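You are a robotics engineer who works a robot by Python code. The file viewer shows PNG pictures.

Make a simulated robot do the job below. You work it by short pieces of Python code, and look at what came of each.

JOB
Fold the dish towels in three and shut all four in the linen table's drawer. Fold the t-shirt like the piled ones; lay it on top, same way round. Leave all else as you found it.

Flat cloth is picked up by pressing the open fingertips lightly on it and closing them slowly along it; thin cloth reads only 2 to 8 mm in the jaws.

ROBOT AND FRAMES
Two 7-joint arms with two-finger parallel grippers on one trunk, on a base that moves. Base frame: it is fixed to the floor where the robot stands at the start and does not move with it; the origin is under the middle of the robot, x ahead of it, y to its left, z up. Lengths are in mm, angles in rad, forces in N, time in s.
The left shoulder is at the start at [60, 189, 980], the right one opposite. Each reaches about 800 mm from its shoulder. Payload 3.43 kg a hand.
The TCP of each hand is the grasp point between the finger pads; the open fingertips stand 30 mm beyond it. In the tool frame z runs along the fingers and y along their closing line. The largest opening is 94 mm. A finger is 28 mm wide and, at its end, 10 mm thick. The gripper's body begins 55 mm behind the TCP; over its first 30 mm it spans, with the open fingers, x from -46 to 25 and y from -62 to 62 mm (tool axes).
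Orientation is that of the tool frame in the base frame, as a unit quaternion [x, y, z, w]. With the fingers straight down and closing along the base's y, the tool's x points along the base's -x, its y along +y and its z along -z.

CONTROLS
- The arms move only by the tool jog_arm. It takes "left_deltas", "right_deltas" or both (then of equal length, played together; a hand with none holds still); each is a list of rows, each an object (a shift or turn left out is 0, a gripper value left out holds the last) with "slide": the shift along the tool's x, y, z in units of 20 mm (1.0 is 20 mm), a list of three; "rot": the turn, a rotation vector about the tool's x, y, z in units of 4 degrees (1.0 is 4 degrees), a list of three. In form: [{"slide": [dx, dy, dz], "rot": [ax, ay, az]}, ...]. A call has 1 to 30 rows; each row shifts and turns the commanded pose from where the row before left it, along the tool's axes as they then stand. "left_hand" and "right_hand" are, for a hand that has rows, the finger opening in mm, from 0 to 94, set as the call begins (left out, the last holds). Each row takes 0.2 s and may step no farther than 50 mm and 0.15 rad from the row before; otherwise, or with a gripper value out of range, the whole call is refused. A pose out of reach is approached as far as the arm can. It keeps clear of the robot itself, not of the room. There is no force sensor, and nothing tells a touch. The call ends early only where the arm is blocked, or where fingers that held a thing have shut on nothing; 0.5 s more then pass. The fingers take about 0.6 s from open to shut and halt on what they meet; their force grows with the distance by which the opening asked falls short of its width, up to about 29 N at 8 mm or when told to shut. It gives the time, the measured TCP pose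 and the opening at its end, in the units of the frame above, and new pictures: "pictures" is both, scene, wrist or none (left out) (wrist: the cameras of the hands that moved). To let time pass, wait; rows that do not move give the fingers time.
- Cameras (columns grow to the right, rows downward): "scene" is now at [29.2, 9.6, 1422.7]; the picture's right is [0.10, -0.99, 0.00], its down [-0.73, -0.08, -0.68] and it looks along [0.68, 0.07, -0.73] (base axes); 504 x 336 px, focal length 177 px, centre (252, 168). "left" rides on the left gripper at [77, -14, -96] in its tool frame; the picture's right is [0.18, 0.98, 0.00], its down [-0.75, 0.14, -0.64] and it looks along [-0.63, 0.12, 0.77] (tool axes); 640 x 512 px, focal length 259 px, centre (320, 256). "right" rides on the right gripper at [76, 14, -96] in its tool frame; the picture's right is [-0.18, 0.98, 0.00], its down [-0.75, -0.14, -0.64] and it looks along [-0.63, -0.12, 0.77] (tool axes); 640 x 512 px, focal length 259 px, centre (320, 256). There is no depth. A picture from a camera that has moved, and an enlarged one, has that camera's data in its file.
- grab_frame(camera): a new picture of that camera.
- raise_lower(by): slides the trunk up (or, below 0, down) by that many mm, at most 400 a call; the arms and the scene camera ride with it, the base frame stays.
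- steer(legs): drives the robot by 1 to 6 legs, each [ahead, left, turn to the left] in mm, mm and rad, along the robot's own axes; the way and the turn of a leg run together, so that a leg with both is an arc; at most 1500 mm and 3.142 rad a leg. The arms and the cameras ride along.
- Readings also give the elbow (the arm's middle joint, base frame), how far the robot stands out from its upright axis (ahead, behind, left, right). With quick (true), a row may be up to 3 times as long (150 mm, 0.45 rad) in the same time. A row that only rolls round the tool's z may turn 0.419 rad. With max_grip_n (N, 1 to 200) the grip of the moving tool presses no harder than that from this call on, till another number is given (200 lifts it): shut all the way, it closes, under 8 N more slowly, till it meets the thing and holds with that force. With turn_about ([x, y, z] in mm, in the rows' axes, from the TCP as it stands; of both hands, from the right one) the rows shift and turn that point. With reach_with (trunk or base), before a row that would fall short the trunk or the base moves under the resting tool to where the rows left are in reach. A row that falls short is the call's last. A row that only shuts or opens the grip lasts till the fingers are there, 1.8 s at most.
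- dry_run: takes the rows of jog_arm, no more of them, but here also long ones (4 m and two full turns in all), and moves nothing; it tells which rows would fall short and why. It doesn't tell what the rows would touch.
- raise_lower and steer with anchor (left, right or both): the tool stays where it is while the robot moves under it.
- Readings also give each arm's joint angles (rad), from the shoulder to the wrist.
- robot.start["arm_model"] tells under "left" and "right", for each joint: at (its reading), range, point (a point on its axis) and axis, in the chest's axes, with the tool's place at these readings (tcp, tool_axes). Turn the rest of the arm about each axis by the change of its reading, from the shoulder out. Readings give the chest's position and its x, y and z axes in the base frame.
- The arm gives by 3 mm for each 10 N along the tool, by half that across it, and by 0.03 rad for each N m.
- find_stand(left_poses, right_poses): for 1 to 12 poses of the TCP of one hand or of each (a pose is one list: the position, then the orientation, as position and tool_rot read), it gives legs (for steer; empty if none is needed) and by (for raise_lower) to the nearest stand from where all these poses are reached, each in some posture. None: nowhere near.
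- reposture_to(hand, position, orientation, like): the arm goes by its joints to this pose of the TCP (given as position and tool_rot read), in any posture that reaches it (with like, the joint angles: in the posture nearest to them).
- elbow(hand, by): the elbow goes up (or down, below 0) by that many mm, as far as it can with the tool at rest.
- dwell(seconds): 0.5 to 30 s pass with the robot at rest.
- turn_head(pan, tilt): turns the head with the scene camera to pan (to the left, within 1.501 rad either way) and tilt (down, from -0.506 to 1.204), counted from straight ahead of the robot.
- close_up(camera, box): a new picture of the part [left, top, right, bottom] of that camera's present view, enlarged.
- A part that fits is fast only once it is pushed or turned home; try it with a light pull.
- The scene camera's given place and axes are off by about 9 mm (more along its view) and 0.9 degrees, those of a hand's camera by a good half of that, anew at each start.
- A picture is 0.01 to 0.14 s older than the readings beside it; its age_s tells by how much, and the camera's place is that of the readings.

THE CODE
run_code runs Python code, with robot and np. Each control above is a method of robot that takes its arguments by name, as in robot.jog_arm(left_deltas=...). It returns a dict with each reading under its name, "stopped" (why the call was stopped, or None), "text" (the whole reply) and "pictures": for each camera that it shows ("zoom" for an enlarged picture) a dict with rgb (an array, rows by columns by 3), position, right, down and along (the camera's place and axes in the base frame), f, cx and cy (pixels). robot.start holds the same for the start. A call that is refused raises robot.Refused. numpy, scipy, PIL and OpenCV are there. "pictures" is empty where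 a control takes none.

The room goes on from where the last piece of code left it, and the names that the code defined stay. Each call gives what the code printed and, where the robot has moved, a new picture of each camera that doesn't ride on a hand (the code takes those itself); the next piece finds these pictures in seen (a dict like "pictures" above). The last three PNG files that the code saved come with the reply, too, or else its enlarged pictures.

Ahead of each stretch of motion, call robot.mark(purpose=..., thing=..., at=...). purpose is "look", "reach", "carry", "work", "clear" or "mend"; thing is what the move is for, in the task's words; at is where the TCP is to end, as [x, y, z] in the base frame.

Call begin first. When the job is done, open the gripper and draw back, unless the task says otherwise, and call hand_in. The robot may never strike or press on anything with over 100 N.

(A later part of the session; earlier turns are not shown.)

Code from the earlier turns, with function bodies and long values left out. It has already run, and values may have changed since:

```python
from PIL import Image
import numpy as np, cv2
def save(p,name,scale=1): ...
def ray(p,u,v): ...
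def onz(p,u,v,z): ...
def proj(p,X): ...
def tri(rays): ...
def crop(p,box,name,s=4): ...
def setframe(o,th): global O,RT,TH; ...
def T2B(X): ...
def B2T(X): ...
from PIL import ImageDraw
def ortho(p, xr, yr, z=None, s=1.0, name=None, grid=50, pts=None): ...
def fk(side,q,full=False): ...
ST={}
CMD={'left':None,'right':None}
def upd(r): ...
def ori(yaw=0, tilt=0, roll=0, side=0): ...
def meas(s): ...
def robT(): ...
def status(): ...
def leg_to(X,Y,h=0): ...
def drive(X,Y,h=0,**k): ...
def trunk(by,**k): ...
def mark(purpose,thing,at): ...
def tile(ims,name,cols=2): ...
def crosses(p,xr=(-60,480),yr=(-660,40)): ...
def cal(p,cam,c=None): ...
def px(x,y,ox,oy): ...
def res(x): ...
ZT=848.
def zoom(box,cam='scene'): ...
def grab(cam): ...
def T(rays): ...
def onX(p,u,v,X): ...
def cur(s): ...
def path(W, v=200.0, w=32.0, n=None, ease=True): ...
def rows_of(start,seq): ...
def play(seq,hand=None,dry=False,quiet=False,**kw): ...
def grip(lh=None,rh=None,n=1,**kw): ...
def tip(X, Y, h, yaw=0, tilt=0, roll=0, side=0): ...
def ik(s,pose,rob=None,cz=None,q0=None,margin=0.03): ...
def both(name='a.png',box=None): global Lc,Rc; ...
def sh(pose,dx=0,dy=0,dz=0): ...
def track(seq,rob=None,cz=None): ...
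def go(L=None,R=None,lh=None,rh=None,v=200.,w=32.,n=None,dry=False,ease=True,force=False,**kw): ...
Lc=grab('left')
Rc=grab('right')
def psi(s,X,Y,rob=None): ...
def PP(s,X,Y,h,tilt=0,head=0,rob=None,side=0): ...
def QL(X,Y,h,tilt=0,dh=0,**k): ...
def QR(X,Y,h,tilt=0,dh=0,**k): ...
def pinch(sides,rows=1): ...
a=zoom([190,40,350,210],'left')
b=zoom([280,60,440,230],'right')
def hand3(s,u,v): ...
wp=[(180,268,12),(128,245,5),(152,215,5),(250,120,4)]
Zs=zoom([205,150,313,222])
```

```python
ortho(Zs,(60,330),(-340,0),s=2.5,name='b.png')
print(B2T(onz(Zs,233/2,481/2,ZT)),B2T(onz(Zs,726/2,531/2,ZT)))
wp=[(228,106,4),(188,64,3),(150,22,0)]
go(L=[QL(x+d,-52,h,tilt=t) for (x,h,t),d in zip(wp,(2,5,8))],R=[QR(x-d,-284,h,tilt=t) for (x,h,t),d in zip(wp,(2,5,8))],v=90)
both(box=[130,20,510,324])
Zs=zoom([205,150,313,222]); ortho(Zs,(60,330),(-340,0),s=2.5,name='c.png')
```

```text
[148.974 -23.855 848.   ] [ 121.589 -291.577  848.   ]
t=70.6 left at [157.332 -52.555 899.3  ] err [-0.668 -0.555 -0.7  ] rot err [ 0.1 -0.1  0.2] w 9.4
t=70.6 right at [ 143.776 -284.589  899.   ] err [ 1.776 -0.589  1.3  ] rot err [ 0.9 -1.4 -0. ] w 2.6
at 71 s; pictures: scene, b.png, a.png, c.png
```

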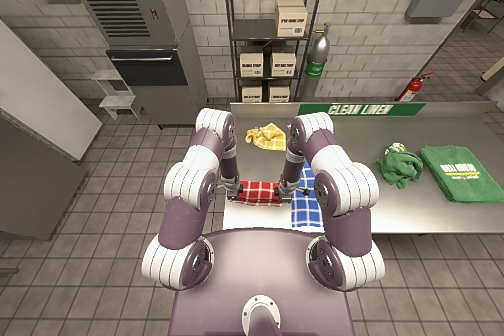

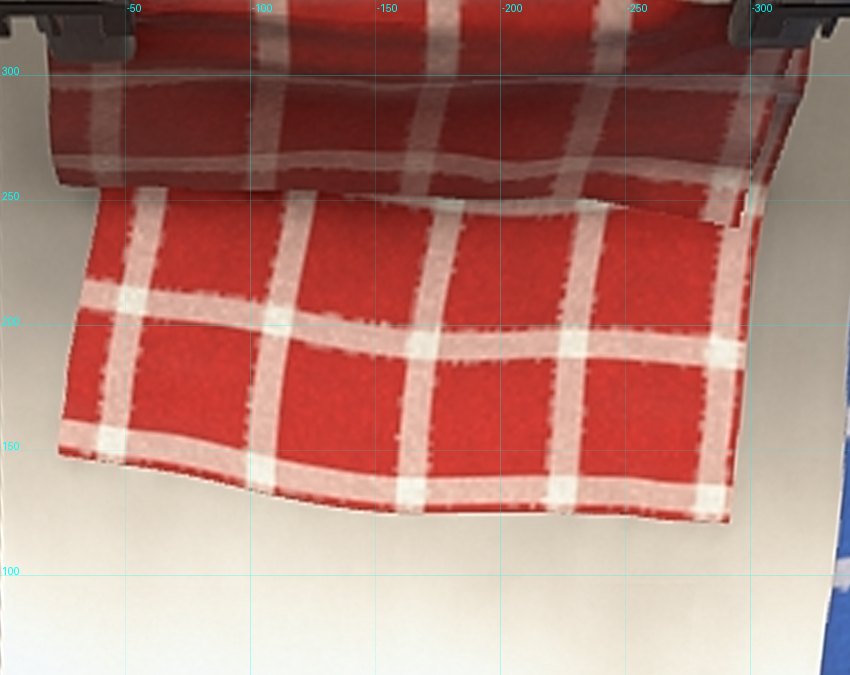

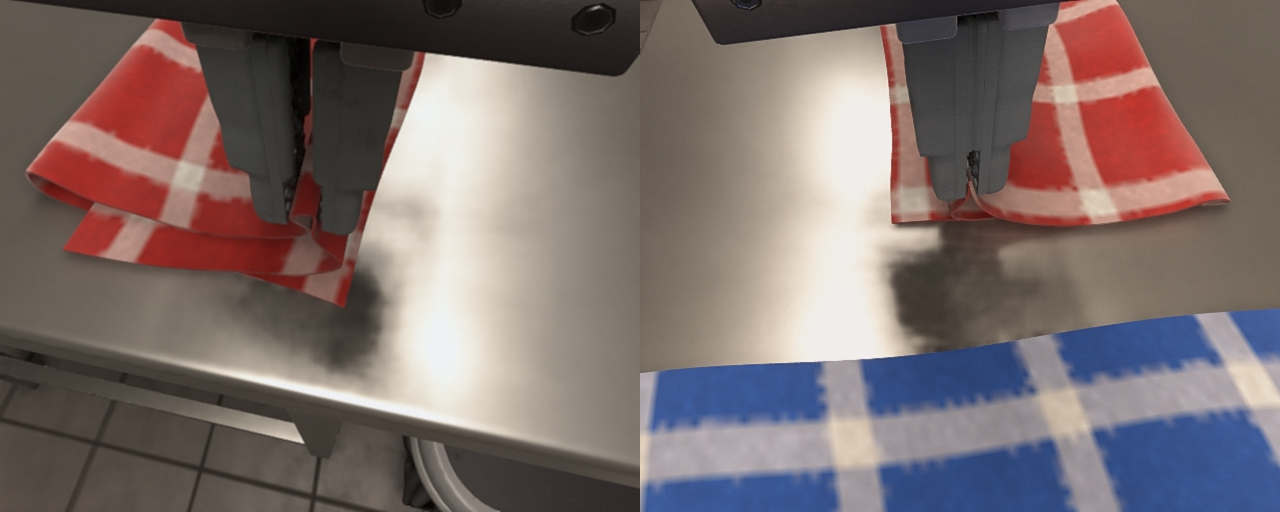

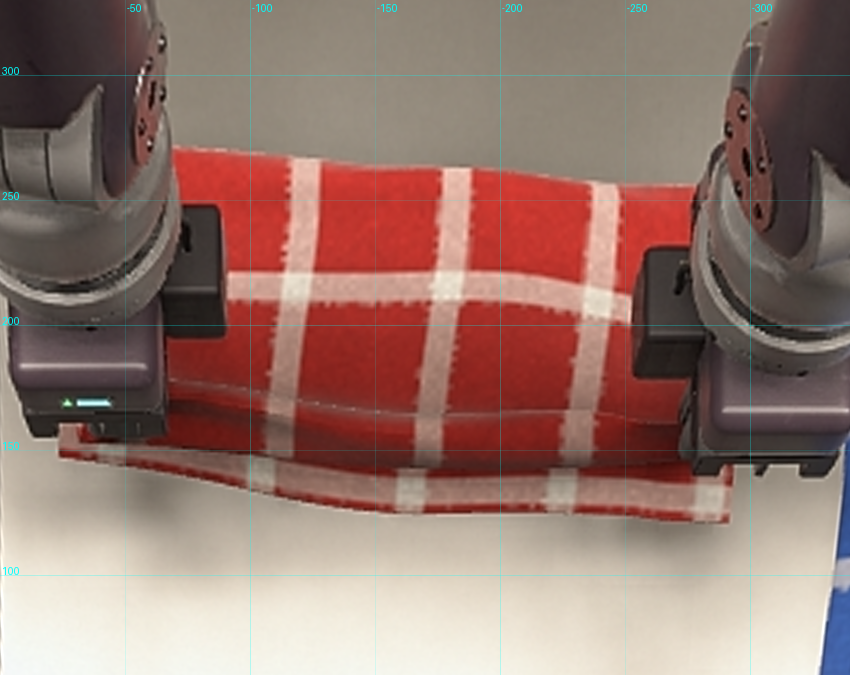

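```python
go(L=[QL(152,-52,11)],R=[QR(134,-284,11)],v=50)
mark('clear','red dish towel',[120,-40,960])
go(L=[QL(143,-52,12),QL(135,-50,30),QL(120,-40,85)],R=[QR(124,-284,12),QR(116,-286,30),QR(110,-295,85)],lh=40,rh=40,v=[20,60,130])
both(box=[130,20,510,324])
Zs=zoom([205,150,313,222]); ortho(Zs,(60,330),(-340,0),s=2.5,name='c.png'); status()
```

```text
t=71.4 left at [151.48  -52.646 888.6  ] err [-0.52  -0.646 -0.4  ] rot err [ 0.  -0.2  0.1] w 9.4
t=71.4 right at [ 135.45  -283.696  886.5  ] err [ 1.45   0.304 -0.2  ] rot err [ 0.9 -1.4 -0. ] w 2.6
t=73.5 left at [119.566 -40.412 962.2  ] err [-0.434 -0.412 -0.8  ] rot err [ 0.1 -0.1  0.2] w 40.3
t=73.5 right at [ 110.146 -296.079  960.1  ] err [ 0.146 -1.079 -0.6  ] rot err [ 0.9 -1.4 -0. ] w 40.6
t 73.5 robot [-209.718 -163.732   -0.001] chest z 1279.6
  left [119.566 -40.412 962.2  ] z-axis [ 0.001  0.002 -1.   ] y-axis [1.    0.004 0.001] w 40.3 q [-0.239, 0.82, 0.206, 2.236, 0.016, -0.12, -1.342]
  right [ 110.146 -296.079  960.1  ] z-axis [ 0.025  0.016 -1.   ] y-axis [-1.     0.    -0.025] w 40.6 q [-0.211, 0.585, 0.607, 2.046, -0.096, -0.126, -1.264]
at 74 s; pictures: scene, a.png, c.png
```

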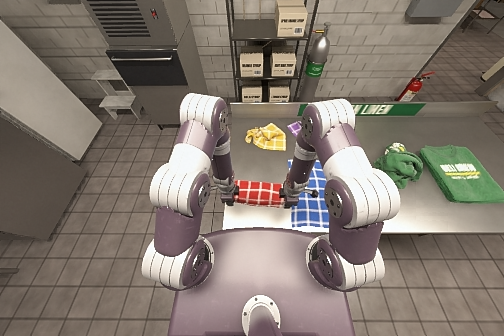

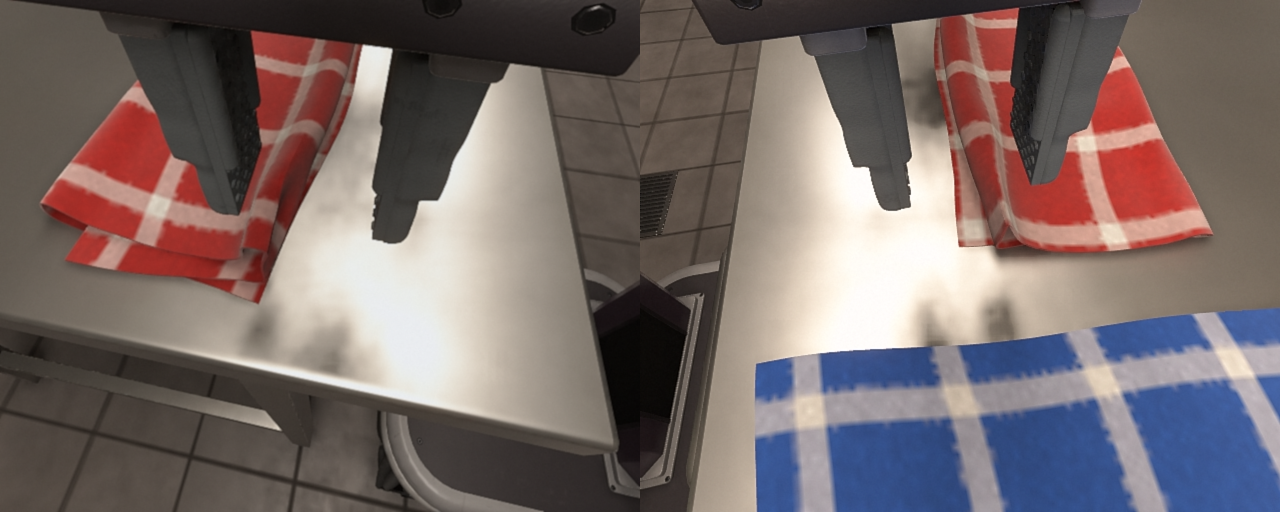

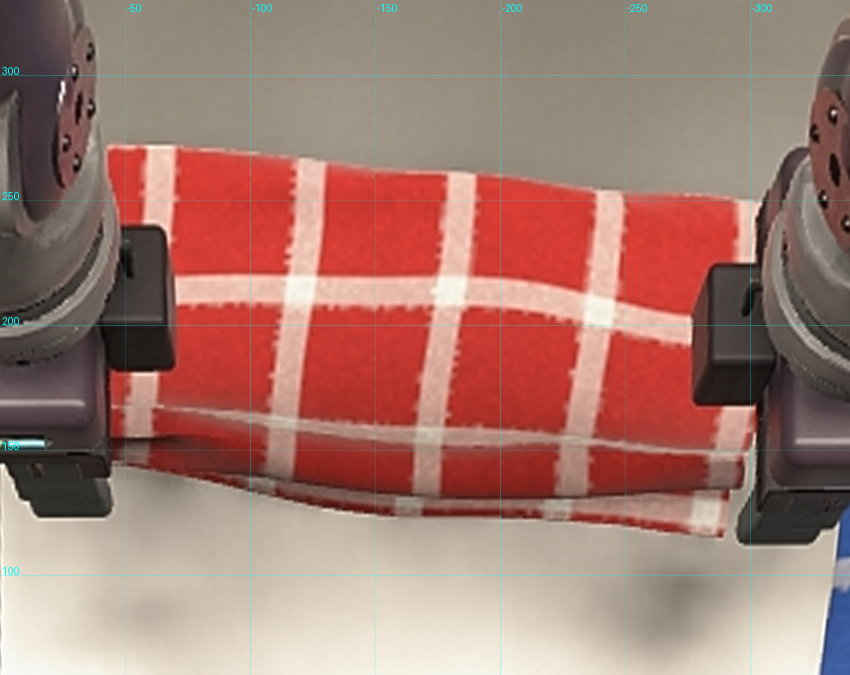

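```python
def HB(X,tilt,back=0,Y=-300,z=757):
    R=ori(0,tilt,90); return (np.array([X,Y,z])-(12+back)*R[:,2],R)
rob=(-470,-190,0); q=np.array(ST['right_joint angles'])
for pose in [HB(-40,35,70),HB(-40,35),HB(-120,28),HB(-200,20),HB(-300,10),HB(-300,10,70)]:
    q,e=ik('right',pose,rob=rob,q0=q); print(q,round(e,1),fk('right',q,True)[2][[3,5]].round().tolist())
for X,h,t in[(135,0,0),(60,270,10),(-60,270,0),(-190,120,0),(-60,0,0),(-190,-130,0)]:
    q,e=ik('left',QL(X,-100,h,t,rob=rob),rob=rob); print(X,h,q,round(e,1))
```

```text
[-0.372  1.151  0.773  1.581  0.258 -0.957 -1.412] 0.0 [[322.0, -87.0, -22.0], [262.0, -110.0, -287.0]]
[-0.315  1.389  0.65   1.326  0.244 -0.826 -1.478] 0.0 [[327.0, -102.0, -73.0], [303.0, -110.0, -345.0]]
[-0.403  1.328  0.748  1.468  0.243 -0.872 -1.369] 0.0 [[313.0, -81.0, -68.0], [245.0, -110.0, -331.0]]
[-0.535  1.303  0.826  1.572  0.229 -0.875 -1.211] 0.0 [[291.0, -52.0, -71.0], [193.0, -110.0, -319.0]]
[-0.846  1.315  0.907  1.643  0.174 -0.847 -0.848] 0.0 [[231.0, 5.0, -83.0], [129.0, -110.0, -309.0]]
[-0.939  1.081  0.947  1.91   0.178 -0.907 -0.749] 0.0 [[217.0, 26.0, -26.0], [117.0, -110.0, -240.0]]
135 0 [-0.179  1.753 -0.193  0.662  0.001  0.921 -1.392] 0.0
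60 270 [-0.207  0.708 -0.121  1.76   0.001  0.622 -1.365] 0.0
-60 270 [-0.275  0.499 -0.074  2.08   0.001  0.636 -1.296] 0.0
-190 120 [-0.424  0.681  0.217  2.396 -0.006 -0.151 -1.141] 0.0
-60 0 [-0.276  1.184  0.108  1.785  0.011  0.066 -1.306] 0.0
-190 -130 [-0.425  1.527  0.274  1.715 -0.002 -0.373 -1.143] 0.0
at 74 s; pictures: none, as the robot has not moved
```

```python
mark('reach','drawer handle',[-87,-300,824])
drive(-475,-165)
go(R=[HB(-40,35,75)],rh=36,v=150)
both(); status()
Zs=zoom([215,140,335,220]); save(Zs,'c.png',2)
def draw(p,pts,name,scale=1,rot=False):
    I=Image.fromarray(p['rgb']); I=I.resize((int(I.width*scale),int(I.height*scale)),Image.LANCZOS); d=ImageDraw.Draw(I)
    for q in pts:
        u,v=proj(p,T2B(q))*scale; d.ellipse([u-3,v-3,u+3,v+3],outline=(255,0,255))
    if rot: I=I.rotate(180)
    if name: I.save(name)
    return I
bar=[(-40,y,757) for y in range(-340,-220,20)]+[(0,-216,757),(0,-356,757)]
draw(Rc,bar,'b.png',1.6,True); draw(Zs,bar,'c.png',2)
```

```text
t=77.8 right at [ -90.134 -300.416  828.7  ] err [-0.233 -0.416  0.434] rot err [ 0.  -0.  -0.2] w 35.6
t 77.8 robot [-479.556 -163.882    0.003] chest z 1279.6
  left [-150.597  -41.868  962.6  ] z-axis [ 0.001  0.002 -1.   ] y-axis [1.    0.004 0.001] w 40.3 q [-0.241, 0.819, 0.206, 2.238, 0.017, -0.122, -1.342]
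  right [ -90.134 -300.416  828.7  ] z-axis [ 0.574 -0.002 -0.819] y-axis [-0.819  0.003 -0.574] w 35.6 q [-0.258, 1.086, 0.864, 1.545, 0.183, -0.958, -1.463]
at 78 s; pictures: scene, a.png, b.png, c.png
```

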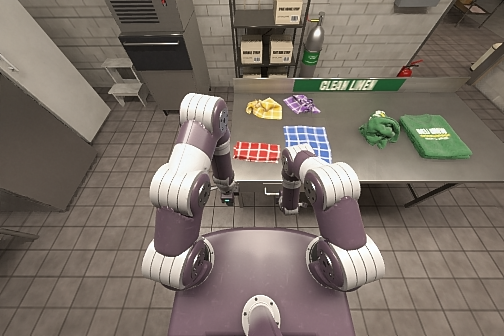

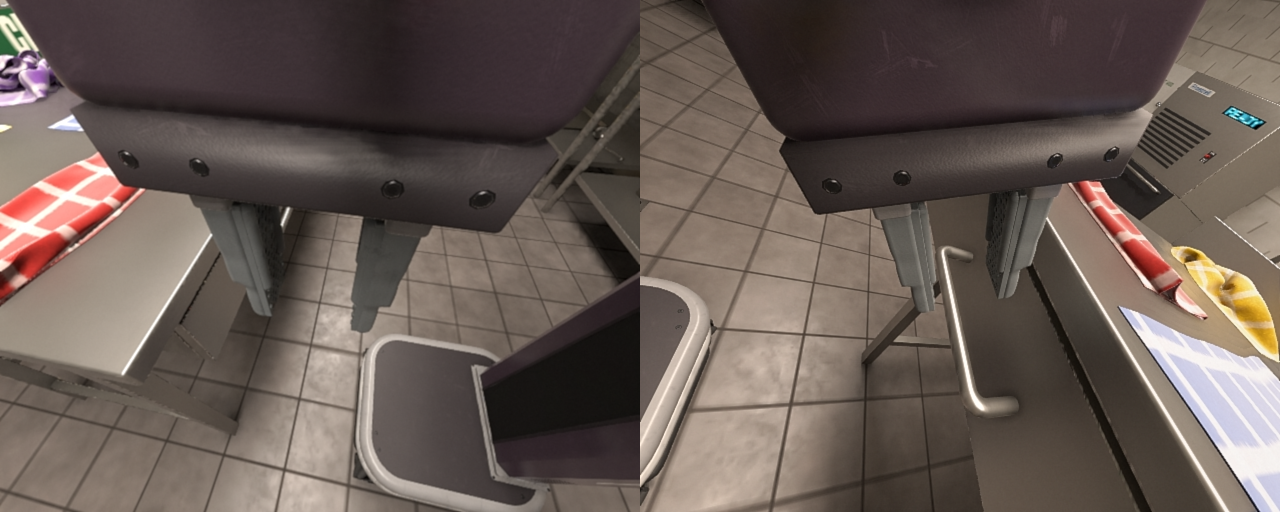

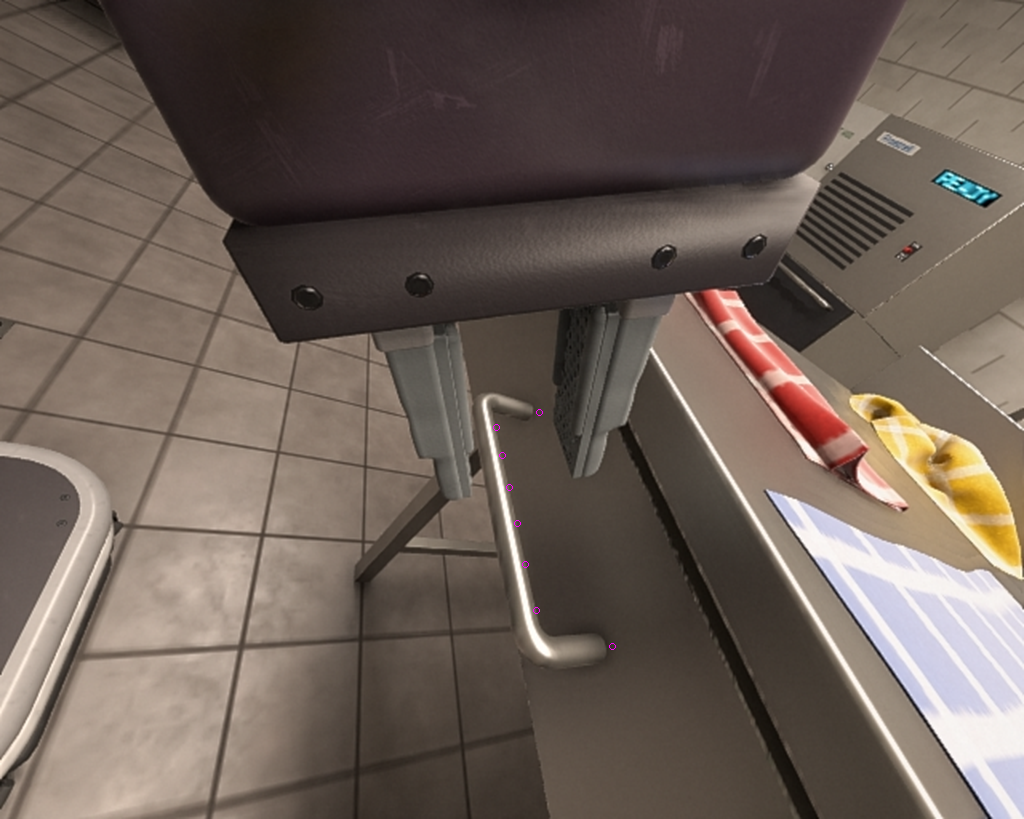

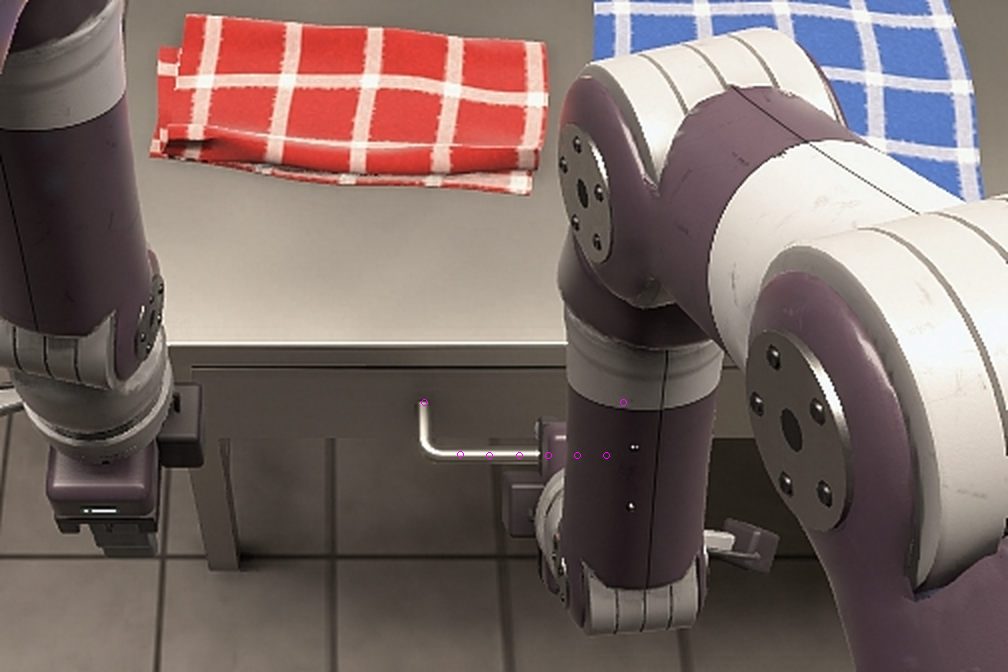

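```python
mark('reach','drawer handle',[-50,-295,765])
go(R=[HB(-43.5,35,25,Y=-297,z=754.5),HB(-43.5,35,0,Y=-297,z=754.5)],v=[100,60])
grip(rh=0,max_grip_n=25)
both()
go(R=[HB(-43.5-d,t,0,Y=-297,z=754.5) for d,t in((60,32),(160,22),(262,10))],v=110,dry=True)
```

```text
t=79.4 right at [ -50.159 -297.069  764.8  ] err [ 0.223 -0.069  0.47 ] rot err [ 0.  -0.  -0.2] w 35.6
t=80.7 right at [ -50.963 -297.13   764.   ] err [-0.58 -0.13 -0.33] rot err [-0.2 -0.1  0.2] w 11.7
dry 13 rows: every row is in reach
right j5 [0.2 0.2 0.2 0.2 0.2 0.2 0.2 0.2 0.2 0.2 0.2 0.1 0.1] 
   j6 [-0.8 -0.9 -0.9 -0.9 -0.9 -0.9 -0.9 -0.9 -0.9 -0.9 -0.9 -0.9 -0.9] 
   end [-0.646  1.29   1.01   1.575  0.137 -0.877 -1.016  0.   ]
at 81 s; pictures: scene, a.png
```

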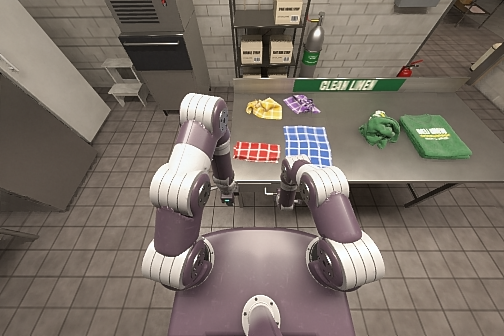

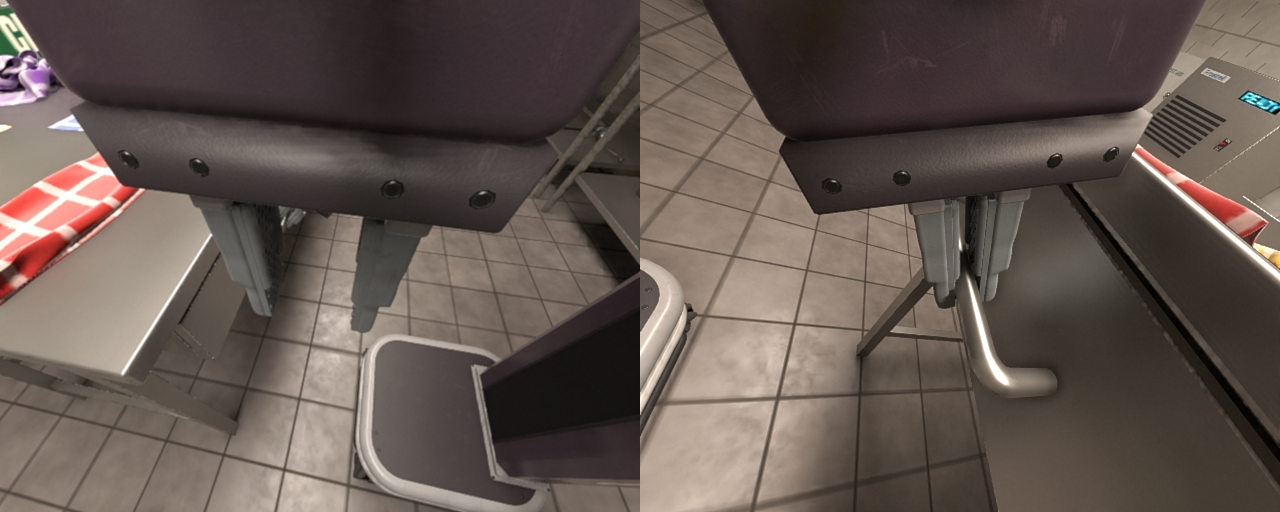

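```python
mark('work','drawer, pull open',[-308,-297,766])
go(R=[HB(-44-35,34,0,Y=-297,z=754.5)],v=70)
e=meas('right')[0]-CMD['right'][0]
if np.linalg.norm(e)<5:
    go(R=[HB(-44-d,t,0,Y=-297,z=754.5) for d,t in((140,25),(245,14))],v=110)
both()
Zs=zoom([200,170,335,260]); save(Zs,'c.png',2); status()
```

```text
t=81.8 right at [ -83.218 -297.434  764.7  ] err [ 2.492 -0.434  0.252] rot err [-0.3 -0.4  0.3] w 11.7
t=84.4 right at [-291.584 -299.268  768.3  ] err [ 0.319 -2.268  2.156] rot err [-0.5 -0.7  0.1] w 11.7
t 84.4 robot [-479.556 -163.882    0.003] chest z 1279.7
  left [-150.706  -42.063  962.5  ] z-axis [ 0.001  0.002 -1.   ] y-axis [1.    0.004 0.001] w 40.3 q [-0.239, 0.82, 0.206, 2.236, 0.017, -0.12, -1.344]
  right [-291.584 -299.268  768.3  ] z-axis [ 0.254 -0.008 -0.967] y-axis [-0.967 -0.005 -0.254] w 11.7 q [-0.672, 1.281, 1.031, 1.555, 0.208, -0.934, -1.045]
at 84 s; pictures: scene, a.png, c.png
```

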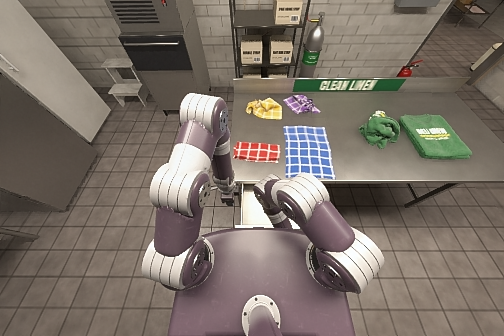

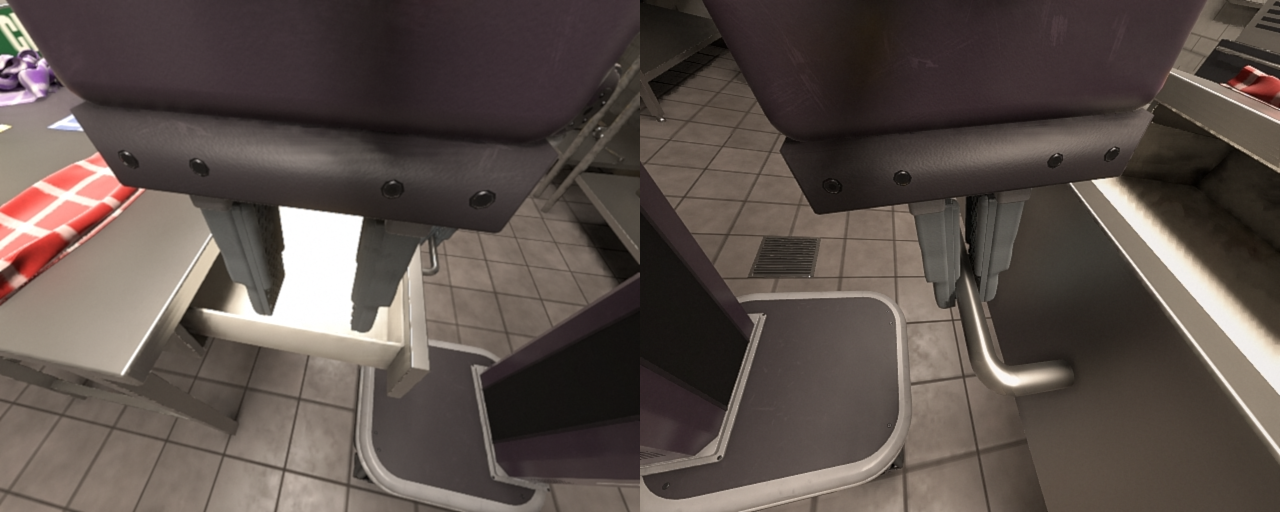

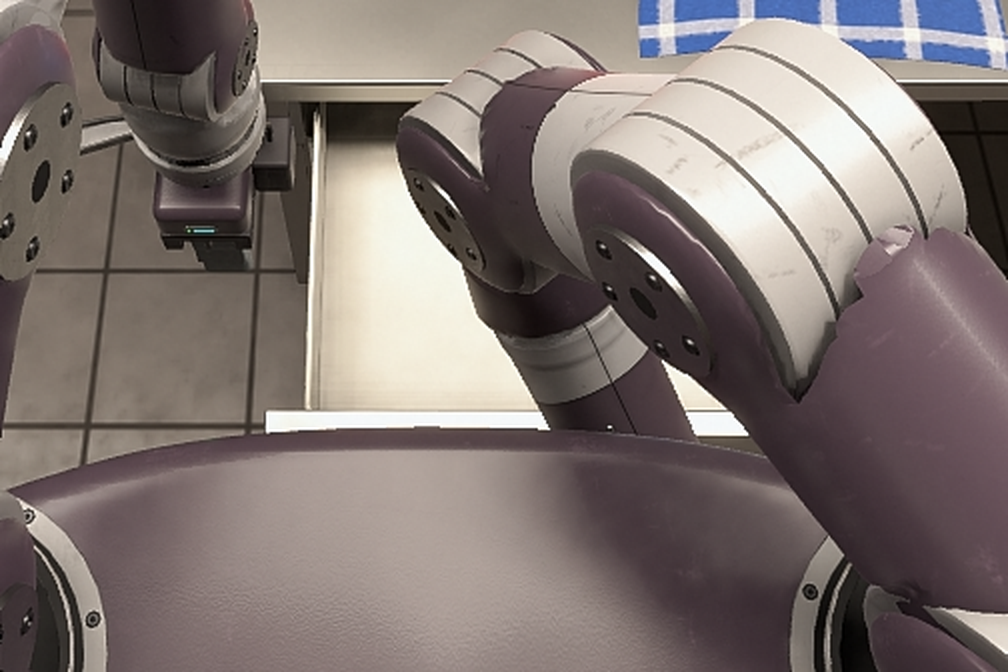

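```python
mark('clear','drawer handle',[-300,-297,830])
grip(rh=36)
mark('reach','red dish towel',[140,-287,920])
pl=cur('left')
go(R=[HB(-289,12,62,Y=-297,z=754.5),(np.array([-200,-295,925.]),ori(0,5,90)),QR(20,-290,85),QR(136,-287,42)],
   L=[sh(pl,5),sh(pl,40,-3,5),QL(40,-50,85),QL(152,-52,42)],lh=36,rh=36,v=[100,200,220,150])
both(box=[130,20,510,324])
Zs=zoom([205,165,345,235]); save(Zs,'c.png',2); status()
```

```text
t=85.2 right at [-291.957 -297.107  766.1  ] err [-0.054 -0.107 -0.044] rot err [-0.1 -0.1  0.1] w 35.9
dry 17 rows: left hand would fall short: row 17 (row 17: joint 6 at its end (1 is at the shoulder); short by 9.0 mm and 0.0 rad; no clear posture reaches the last pose from here; it does with the base 100.0 mm ahead and 0.0 to the left; it does with the tool turned by [-0.14, -0.209, 0.0] rad about the base axes; with reach_with the robot looks for a place from which the rows are in reach)
right hand would fall short: row 4, 5, 6, 13, 14, 15, 16, 17 (row 4: the arm would meet the robot's body; short by 12.0 mm and 0.017 rad; another posture of the arm reaches the last pose; with reach_with the robot looks for a place from which the rows are in reach)
left j5 [ 0.   0.   0.   0.   0.   0.  -0.1 -0.  -0.  -0.   0.   0.   0.   0.   0.   0.   0. ] 
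   j6 [-0.1 -0.1 -0.1 -0.1 -0.1 -0.   0.   0.1  0.2  0.3  0.4  0.5  0.6  0.7  0.8  1.   1. ] 
   end [-0.137  1.683 -0.216  0.684  0.001  0.96  -1.437  7.524]
right j5 [ 0.2  0.2  0.2  0.1  0.1  0.1  0.1  0.1  0.1 -0.1 -0.  -0.  -0.  -0.  -0.  -0.  -0. ] 
   j6 [-0.9 -0.9 -1.  -0.9 -0.8 -0.7 -0.5 -0.3 -0.1  0.1  0.3  0.4  0.5  0.6  0.7  0.9  0.9] 
   end [-0.115  1.552 -0.027  0.685 -0.     0.933 -1.452  0.   ]
Traceback (most recent call last):
  File "code47", line 6, in <module>
    go(R=[HB(-289,12,62,Y=-297,z=754.5),(np.array([-200,-295,925.]),ori(0,5,90)),QR(20,-290,85),QR(136,-287,42)],
    ~~^^^^^^^^^^^^^^^^^^^^^^^^^^^^^^^^^^^^^^^^^^^^^^^^^^^^^^^^^^^^^^^^^^^^^^^^^^^^^^^^^^^^^^^^^^^^^^^^^^^^^^^^^^^
  File "code19", line 24, in go
    if not force: raise RuntimeError('not in reach; nothing moved')
                  ^^^^^^^^^^^^^^^^^^^^^^^^^^^^^^^^^^^^^^^^^^^^^^^^^
RuntimeError: not in reach; nothing moved
at 85 s; pictures: scene
```

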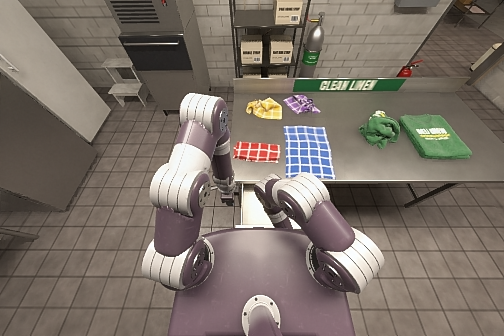

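```python
pl=cur('left')
R=[HB(-289,8,40,Y=-299,z=754.5),(np.array([-283,-315,862.]),ori(0,-8,90)),(np.array([-180,-305,915.]),ori(0,-4,90)),QR(-20,-292,75),QR(85,-287,50)]
L=[sh(pl,2),sh(pl,10,0,0),sh(pl,50,-3,0),QL(10,-50,75),QL(100,-52,50)]
if go(R=R,L=L,v=[90,150,200,220,150],dry=True):
    go(R=R,L=L,lh=36,rh=36,v=[90,150,200,220,150])
    drive(-428,-165)
    both(box=[130,20,510,324])
    Zs=zoom([205,150,345,240]); save(Zs,'c.png',2); status()
```

```text
dry 17 rows: right hand would fall short: row 11, 12, 13, 14, 15, 16, 17 (row 11: the arm can't take that pose from this posture; short by 31.0 mm and 0.017 rad; another posture of the arm reaches the last pose; with reach_with the robot looks for a place from which the rows are in reach)
left j5 [ 0.   0.   0.   0.   0.   0.   0.  -0.1 -0.  -0.  -0.   0.   0.   0.   0.   0.   0. ] 
   j6 [-0.1 -0.1 -0.1 -0.1 -0.1 -0.1 -0.   0.   0.1  0.2  0.2  0.3  0.4  0.5  0.6  0.7  0.7] 
   end [-0.15   1.424 -0.13   1.128  0.001  0.72  -1.424  0.   ]
right j5 [ 0.2  0.1  0.1  0.  -0.  -0.1 -0.1 -0.1 -0.1  0.1  0.   0.  -0.  -0.  -0.  -0.  -0. ] 
   j6 [-0.9 -0.9 -0.8 -0.7 -0.5 -0.4 -0.3 -0.2 -0.1  0.1  0.2  0.3  0.4  0.5  0.6  0.6  0.7] 
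   end [-0.127  1.219  0.221  1.03  -0.     0.671 -1.44   0.   ]
at 85 s; pictures: scene
```

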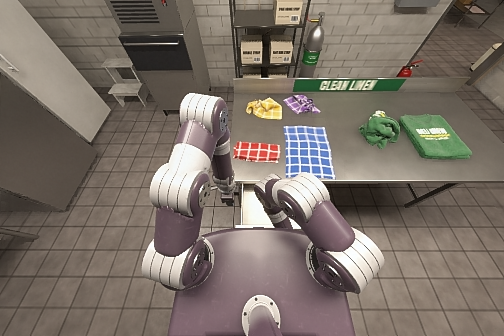

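```python
R=[HB(-289,8,40,Y=-299,z=754.5),QR(-287,-315,-14,tilt=-7),QR(-195,-305,38,tilt=0),QR(-20,-292,75),QR(85,-287,50)]
if go(R=R,L=L,v=[90,150,200,220,150],dry=True):
    go(R=R,L=L,lh=36,rh=36,v=[90,150,200,220,150])
    drive(-428,-165)
    both(box=[130,20,510,324])
    Zs=zoom([205,150,345,240]); save(Zs,'c.png',2); status()
```

```text
dry 16 rows: every row is in reach
left j5 [ 0.   0.   0.   0.   0.   0.  -0.1 -0.  -0.  -0.   0.   0.   0.   0.   0.   0. ] 
   j6 [-0.1 -0.1 -0.1 -0.1 -0.1 -0.   0.   0.1  0.2  0.2  0.3  0.4  0.5  0.6  0.7  0.7] 
   end [-0.15   1.414 -0.108  1.116  0.001  0.721 -1.424  0.   ]
right j5 [ 0.2  0.1  0.1  0.   0.   0.   0.   0.   0.  -0.  -0.  -0.  -0.  -0.  -0.  -0. ] 
   j6 [-0.9 -0.9 -0.8 -0.6 -0.4 -0.4 -0.3 -0.2 -0.1  0.1  0.2  0.3  0.4  0.5  0.6  0.7] 
   end [-0.127  1.245  0.161  1.074 -0.     0.662 -1.44   0.   ]
t=88.8 left at [100.137 -51.845 927.9  ] err [ 0.137  0.155 -0.1  ] rot err [0.1 0.1 0.2] w 36.4
t=88.8 right at [  84.219 -287.886  925.6  ] err [-0.781 -0.886 -0.1  ] rot err [-0.1 -0.1 -0.2] w 35.9
t 90.4 robot [-427.985 -165.736   -0.005] chest z 1279.7
  left [150.888 -55.7   928.2  ] z-axis [ 0.001  0.002 -1.   ] y-axis [ 1.    -0.     0.001] w 36.4 q [-0.145, 1.393, -0.112, 1.164, -0.003, 0.693, -1.419]
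  right [ 134.525 -291.439  926.2  ] z-axis [ 0.004 -0.    -1.   ] y-axis [-1.     0.007 -0.004] w 35.9 q [-0.136, 1.21, 0.197, 1.087, -0.002, 0.641, -1.433]
at 90 s; pictures: scene, a.png, c.png
```

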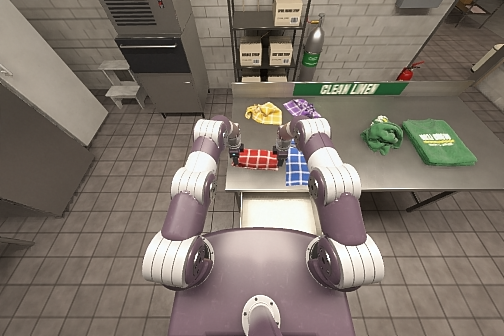

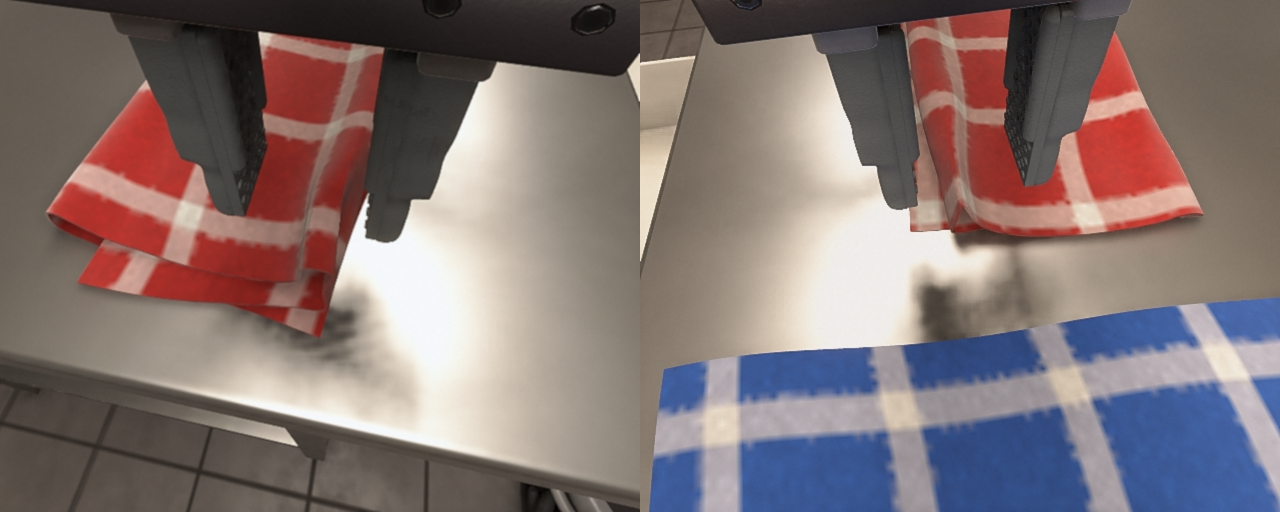

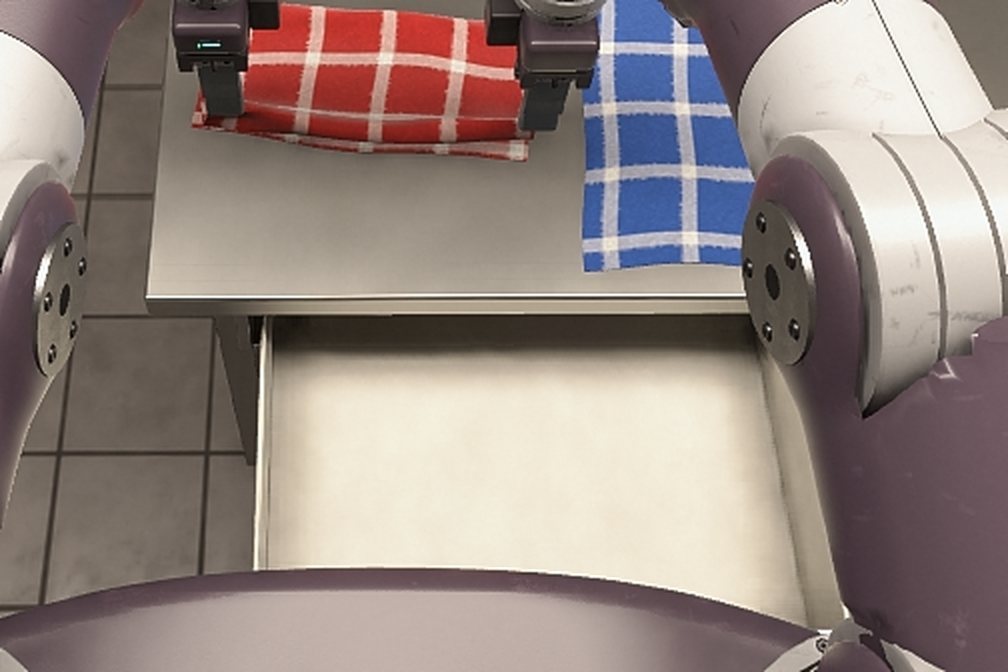

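```python
Zdr=Zs
a=zoom([230,80,390,208],'left'); b=zoom([260,130,420,258],'right')
tile([ortho(a,(110,210),(-100,0),z=860,s=6,grid=10),ortho(b,(90,190),(-330,-230),z=860,s=6,grid=10)],'b.png')
tile([Image.fromarray(a['rgb']).rotate(180),Image.fromarray(b['rgb']).rotate(180)],'a.png')
for nm,uv in (('L wall top',(259,500)),('L floor edge',(267,500)),('R floor edge',(785,500)),('R wall top',(826,500))):
    print(nm,[B2T(onz(Zdr,uv[0]/2,uv[1]/2,z))[:2].round() for z in(700,715,730,780,800)])
```

```text
L wall top [array([-110.,  -77.]), array([-114.,  -78.]), array([-118.,  -79.]), array([-133.,  -83.]), array([-139.,  -84.])]
L floor edge [array([-110.,  -83.]), array([-114.,  -84.]), array([-118.,  -85.]), array([-133.,  -89.]), array([-139.,  -90.])]
R floor edge [array([-109., -492.]), array([-114., -487.]), array([-118., -482.]), array([-132., -465.]), array([-138., -458.])]
R wall top [array([-109., -524.]), array([-114., -519.]), array([-118., -513.]), array([-132., -495.]), array([-138., -487.])]
at 90 s; pictures: b.png, a.png
```

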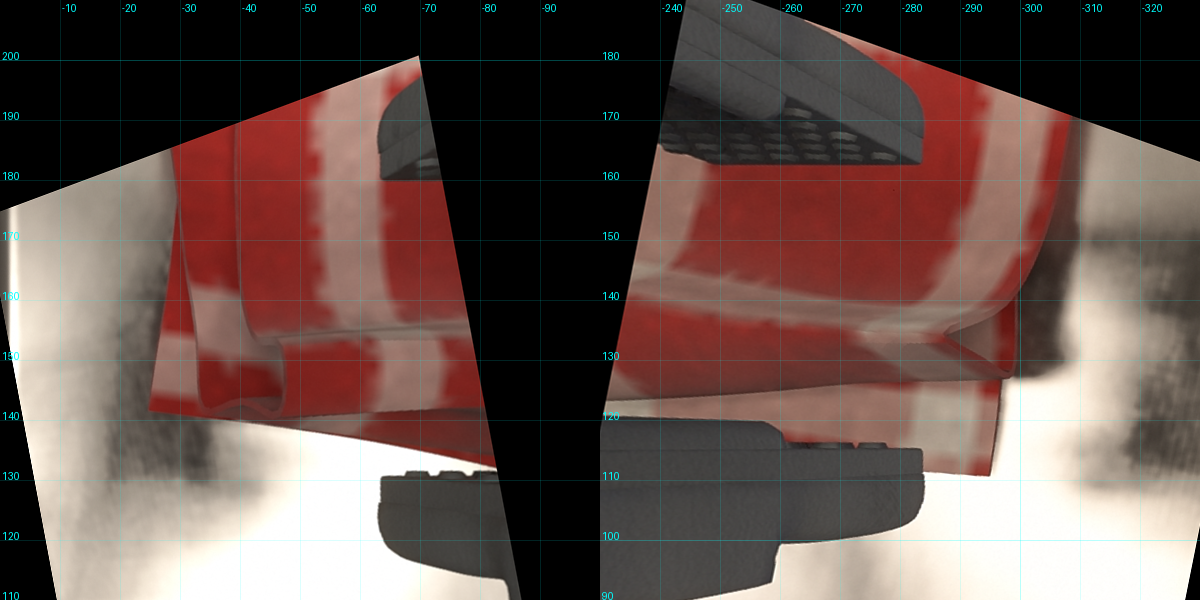

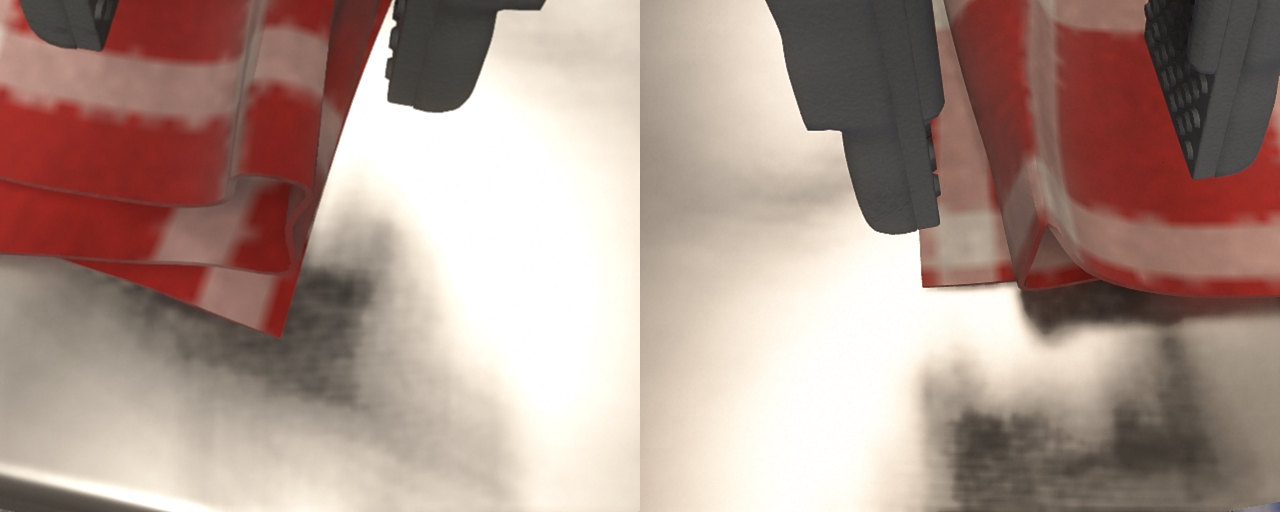

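```python
ZD=715.; YD=-286.
go(L=[QL(147.5,-53,8)],R=[QR(132.5,-284,8)],v=70)
mark('work','red dish towel, grip the crease',[147,-53,886])
grip(0,0,max_grip_n=15)
both(box=[140,60,440,300])
```

```text
t=91.7 left at [147.796 -53.445 885.5  ] err [ 0.296 -0.445 -0.5  ] rot err [ 0.1 -0.1 -0. ] w 36.4
t=91.7 right at [ 132.093 -283.549  883.4  ] err [-0.407  0.451 -0.3  ] rot err [-0.   0.   0.1] w 35.9
t=94.0 left at [147.655 -53.057 885.4  ] err [ 0.155 -0.057 -0.6  ] rot err [ 0.1 -0.1 -0. ] w 2.9
t=94.0 right at [ 132.008 -283.245  883.8  ] err [-0.492  0.755  0.1  ] rot err [0.1 0.1 0.1] w 2.9
at 94 s; pictures: scene, a.png
```

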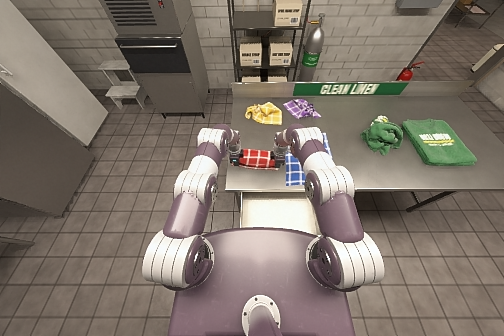

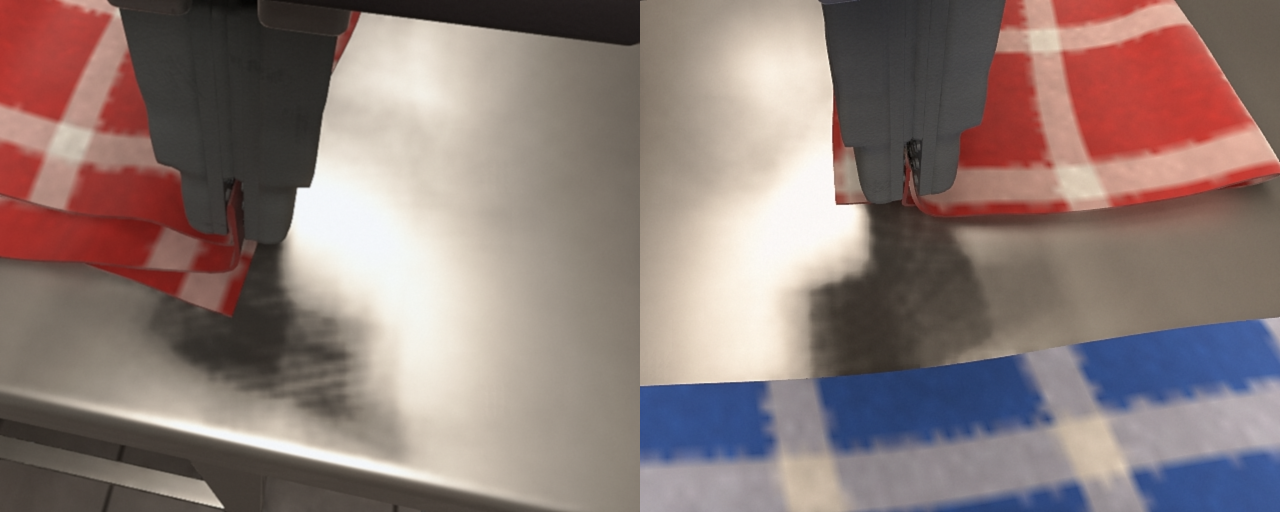

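```python
mark('carry','red dish towel',[-160,-170,1000])
wp=[(150,50,0),(120,160,5),(30,268,6)]
go(L=[QL(x,-50,h,tilt=t) for x,h,t in wp],R=[QR(x-d,-282,h,tilt=t) for (x,h,t),d in zip(wp,(12,4,0))],v=[110,190,190],lh=0,rh=0,max_grip_n=20)
drive(-478,-286)
both(box=[130,20,510,324])
Zs=zoom([195,140,325,240]); save(Zs,'c.png',2); status()
```

```text
t=96.5 left at [  27.257  -48.815 1145.7  ] err [ 0.342  0.617 -0.363] rot err [-0.   0.1  0. ] w 2.9
t=96.5 right at [  26.638 -282.851 1143.5  ] err [-0.278 -0.285 -0.262] rot err [-0.1  0.2  0.2] w 2.9
t 98.4 robot [-474.84  -284.143    0.002] chest z 1279.5
  left [ -23.731 -162.532 1145.3  ] z-axis [ 0.103 -0.018 -0.994] y-axis [0.995 0.009 0.103] w 2.9 q [-0.173, 0.497, -0.005, 1.986, 0.0, 0.555, -1.391]
  right [ -21.914 -395.888 1143.3  ] z-axis [ 0.1    0.018 -0.995] y-axis [-0.995 -0.007 -0.1  ] w 2.9 q [-0.192, 0.347, 0.307, 1.791, -0.003, 0.593, -1.384]
at 99 s; pictures: scene, a.png, c.png
```

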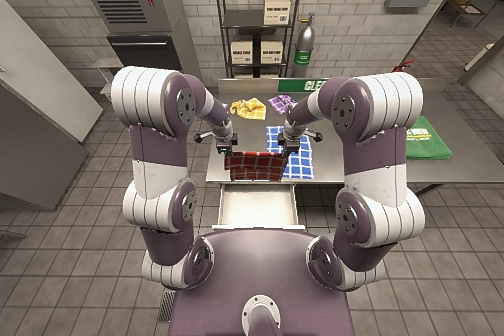

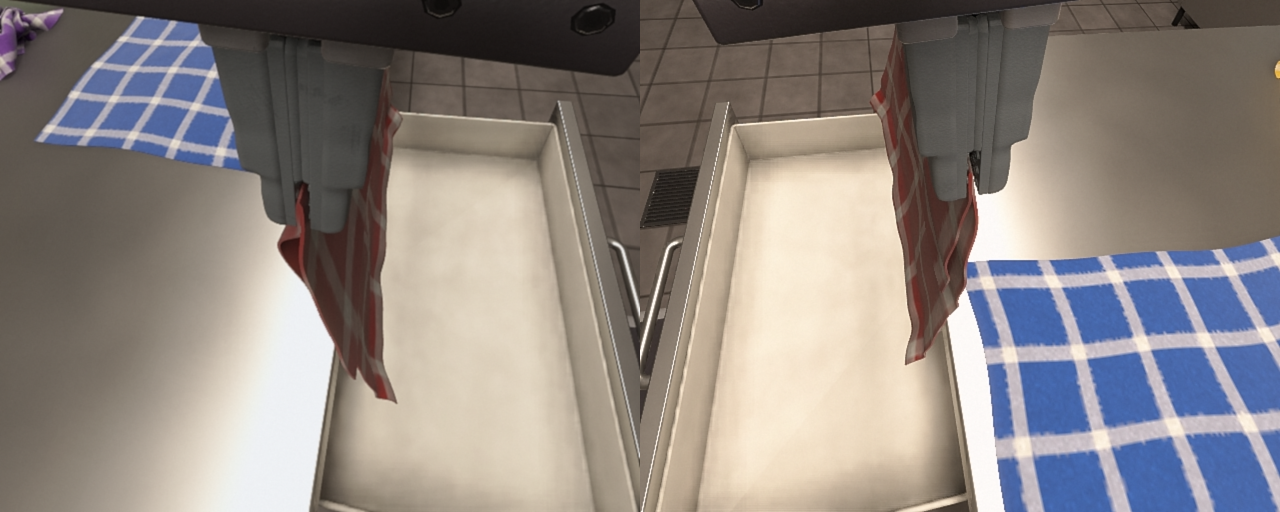

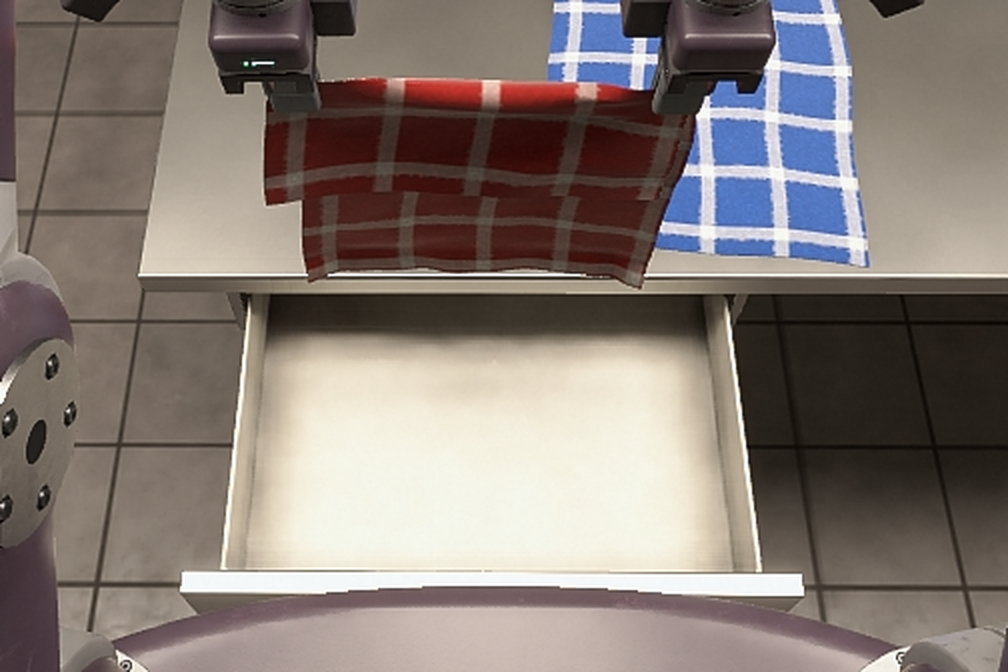

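```python
def rl(x,y): return ray(Lc,Lc['rgb'].shape[1]-x,Lc['rgb'].shape[0]-y)
def rr(x,y): return ray(Rc,Rc['rgb'].shape[1]-(x-640),Rc['rgb'].shape[0]-y)
def rs(x,y,k=2): return ray(Zs,x/k,y/k)
def hitY(r,Y):
    o=B2T(r[0]);d=r[1]@RT; return o+d*(Y-o[1])/d[1]
def hitZ(r,z):
    o=B2T(r[0]);d=r[1]@RT; return o+d*(z-o[2])/d[2]
def hitX(r,X):
    o=B2T(r[0]);d=r[1]@RT; return o+d*(X-o[0])/d[0]
print('front right floor',T([rl(538,160),rs(735,571)]),hitY(rl(538,160),-487))
print('front left floor',T([rr(749,160),rs(246,571)]),hitY(rr(749,160),-84))
print('panel top R',T([rl(559,101),rs(800,574)]),' L',T([rr(730,103),rs(183,573)]))
print('wall top R',T([rl(555,124),rs(759,571)]),' L',T([rr(735,125),rs(224,570)]))
print('bottom L',T([rl(397,403),rs(308,282)]),'bottom R',T([rr(906,364),rs(641,288)]))
print('flap L',T([rl(355,379),rs(268,205)]))
```

```text
front right floor (array([-216.975, -474.192,  757.187]), array([5., 5.])) [-227.535 -487.     735.016]
front left floor (array([-217.172,  -96.296,  744.775]), array([5.2, 5.2])) [-227.795  -84.     722.501]
panel top R (array([-231.758, -510.169,  825.805]), array([0.8, 0.8]))  L (array([-231.492,  -57.852,  811.185]), array([0.2, 0.2]))
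wall top R (array([-226.798, -483.756,  812.413]), array([0.4, 0.4]))  L (array([-225.539,  -85.157,  798.404]), array([0.7, 0.7]))
bottom L (array([ -54.153, -146.466,  930.859]), array([5.3, 5.3])) bottom R (array([ -39.47 , -403.873,  894.92 ]), array([4.4, 4.4]))
flap L (array([ -36.192, -132.77 , 1016.23 ]), array([0.7, 0.7]))
at 99 s; pictures: none, as the robot has not moved
```

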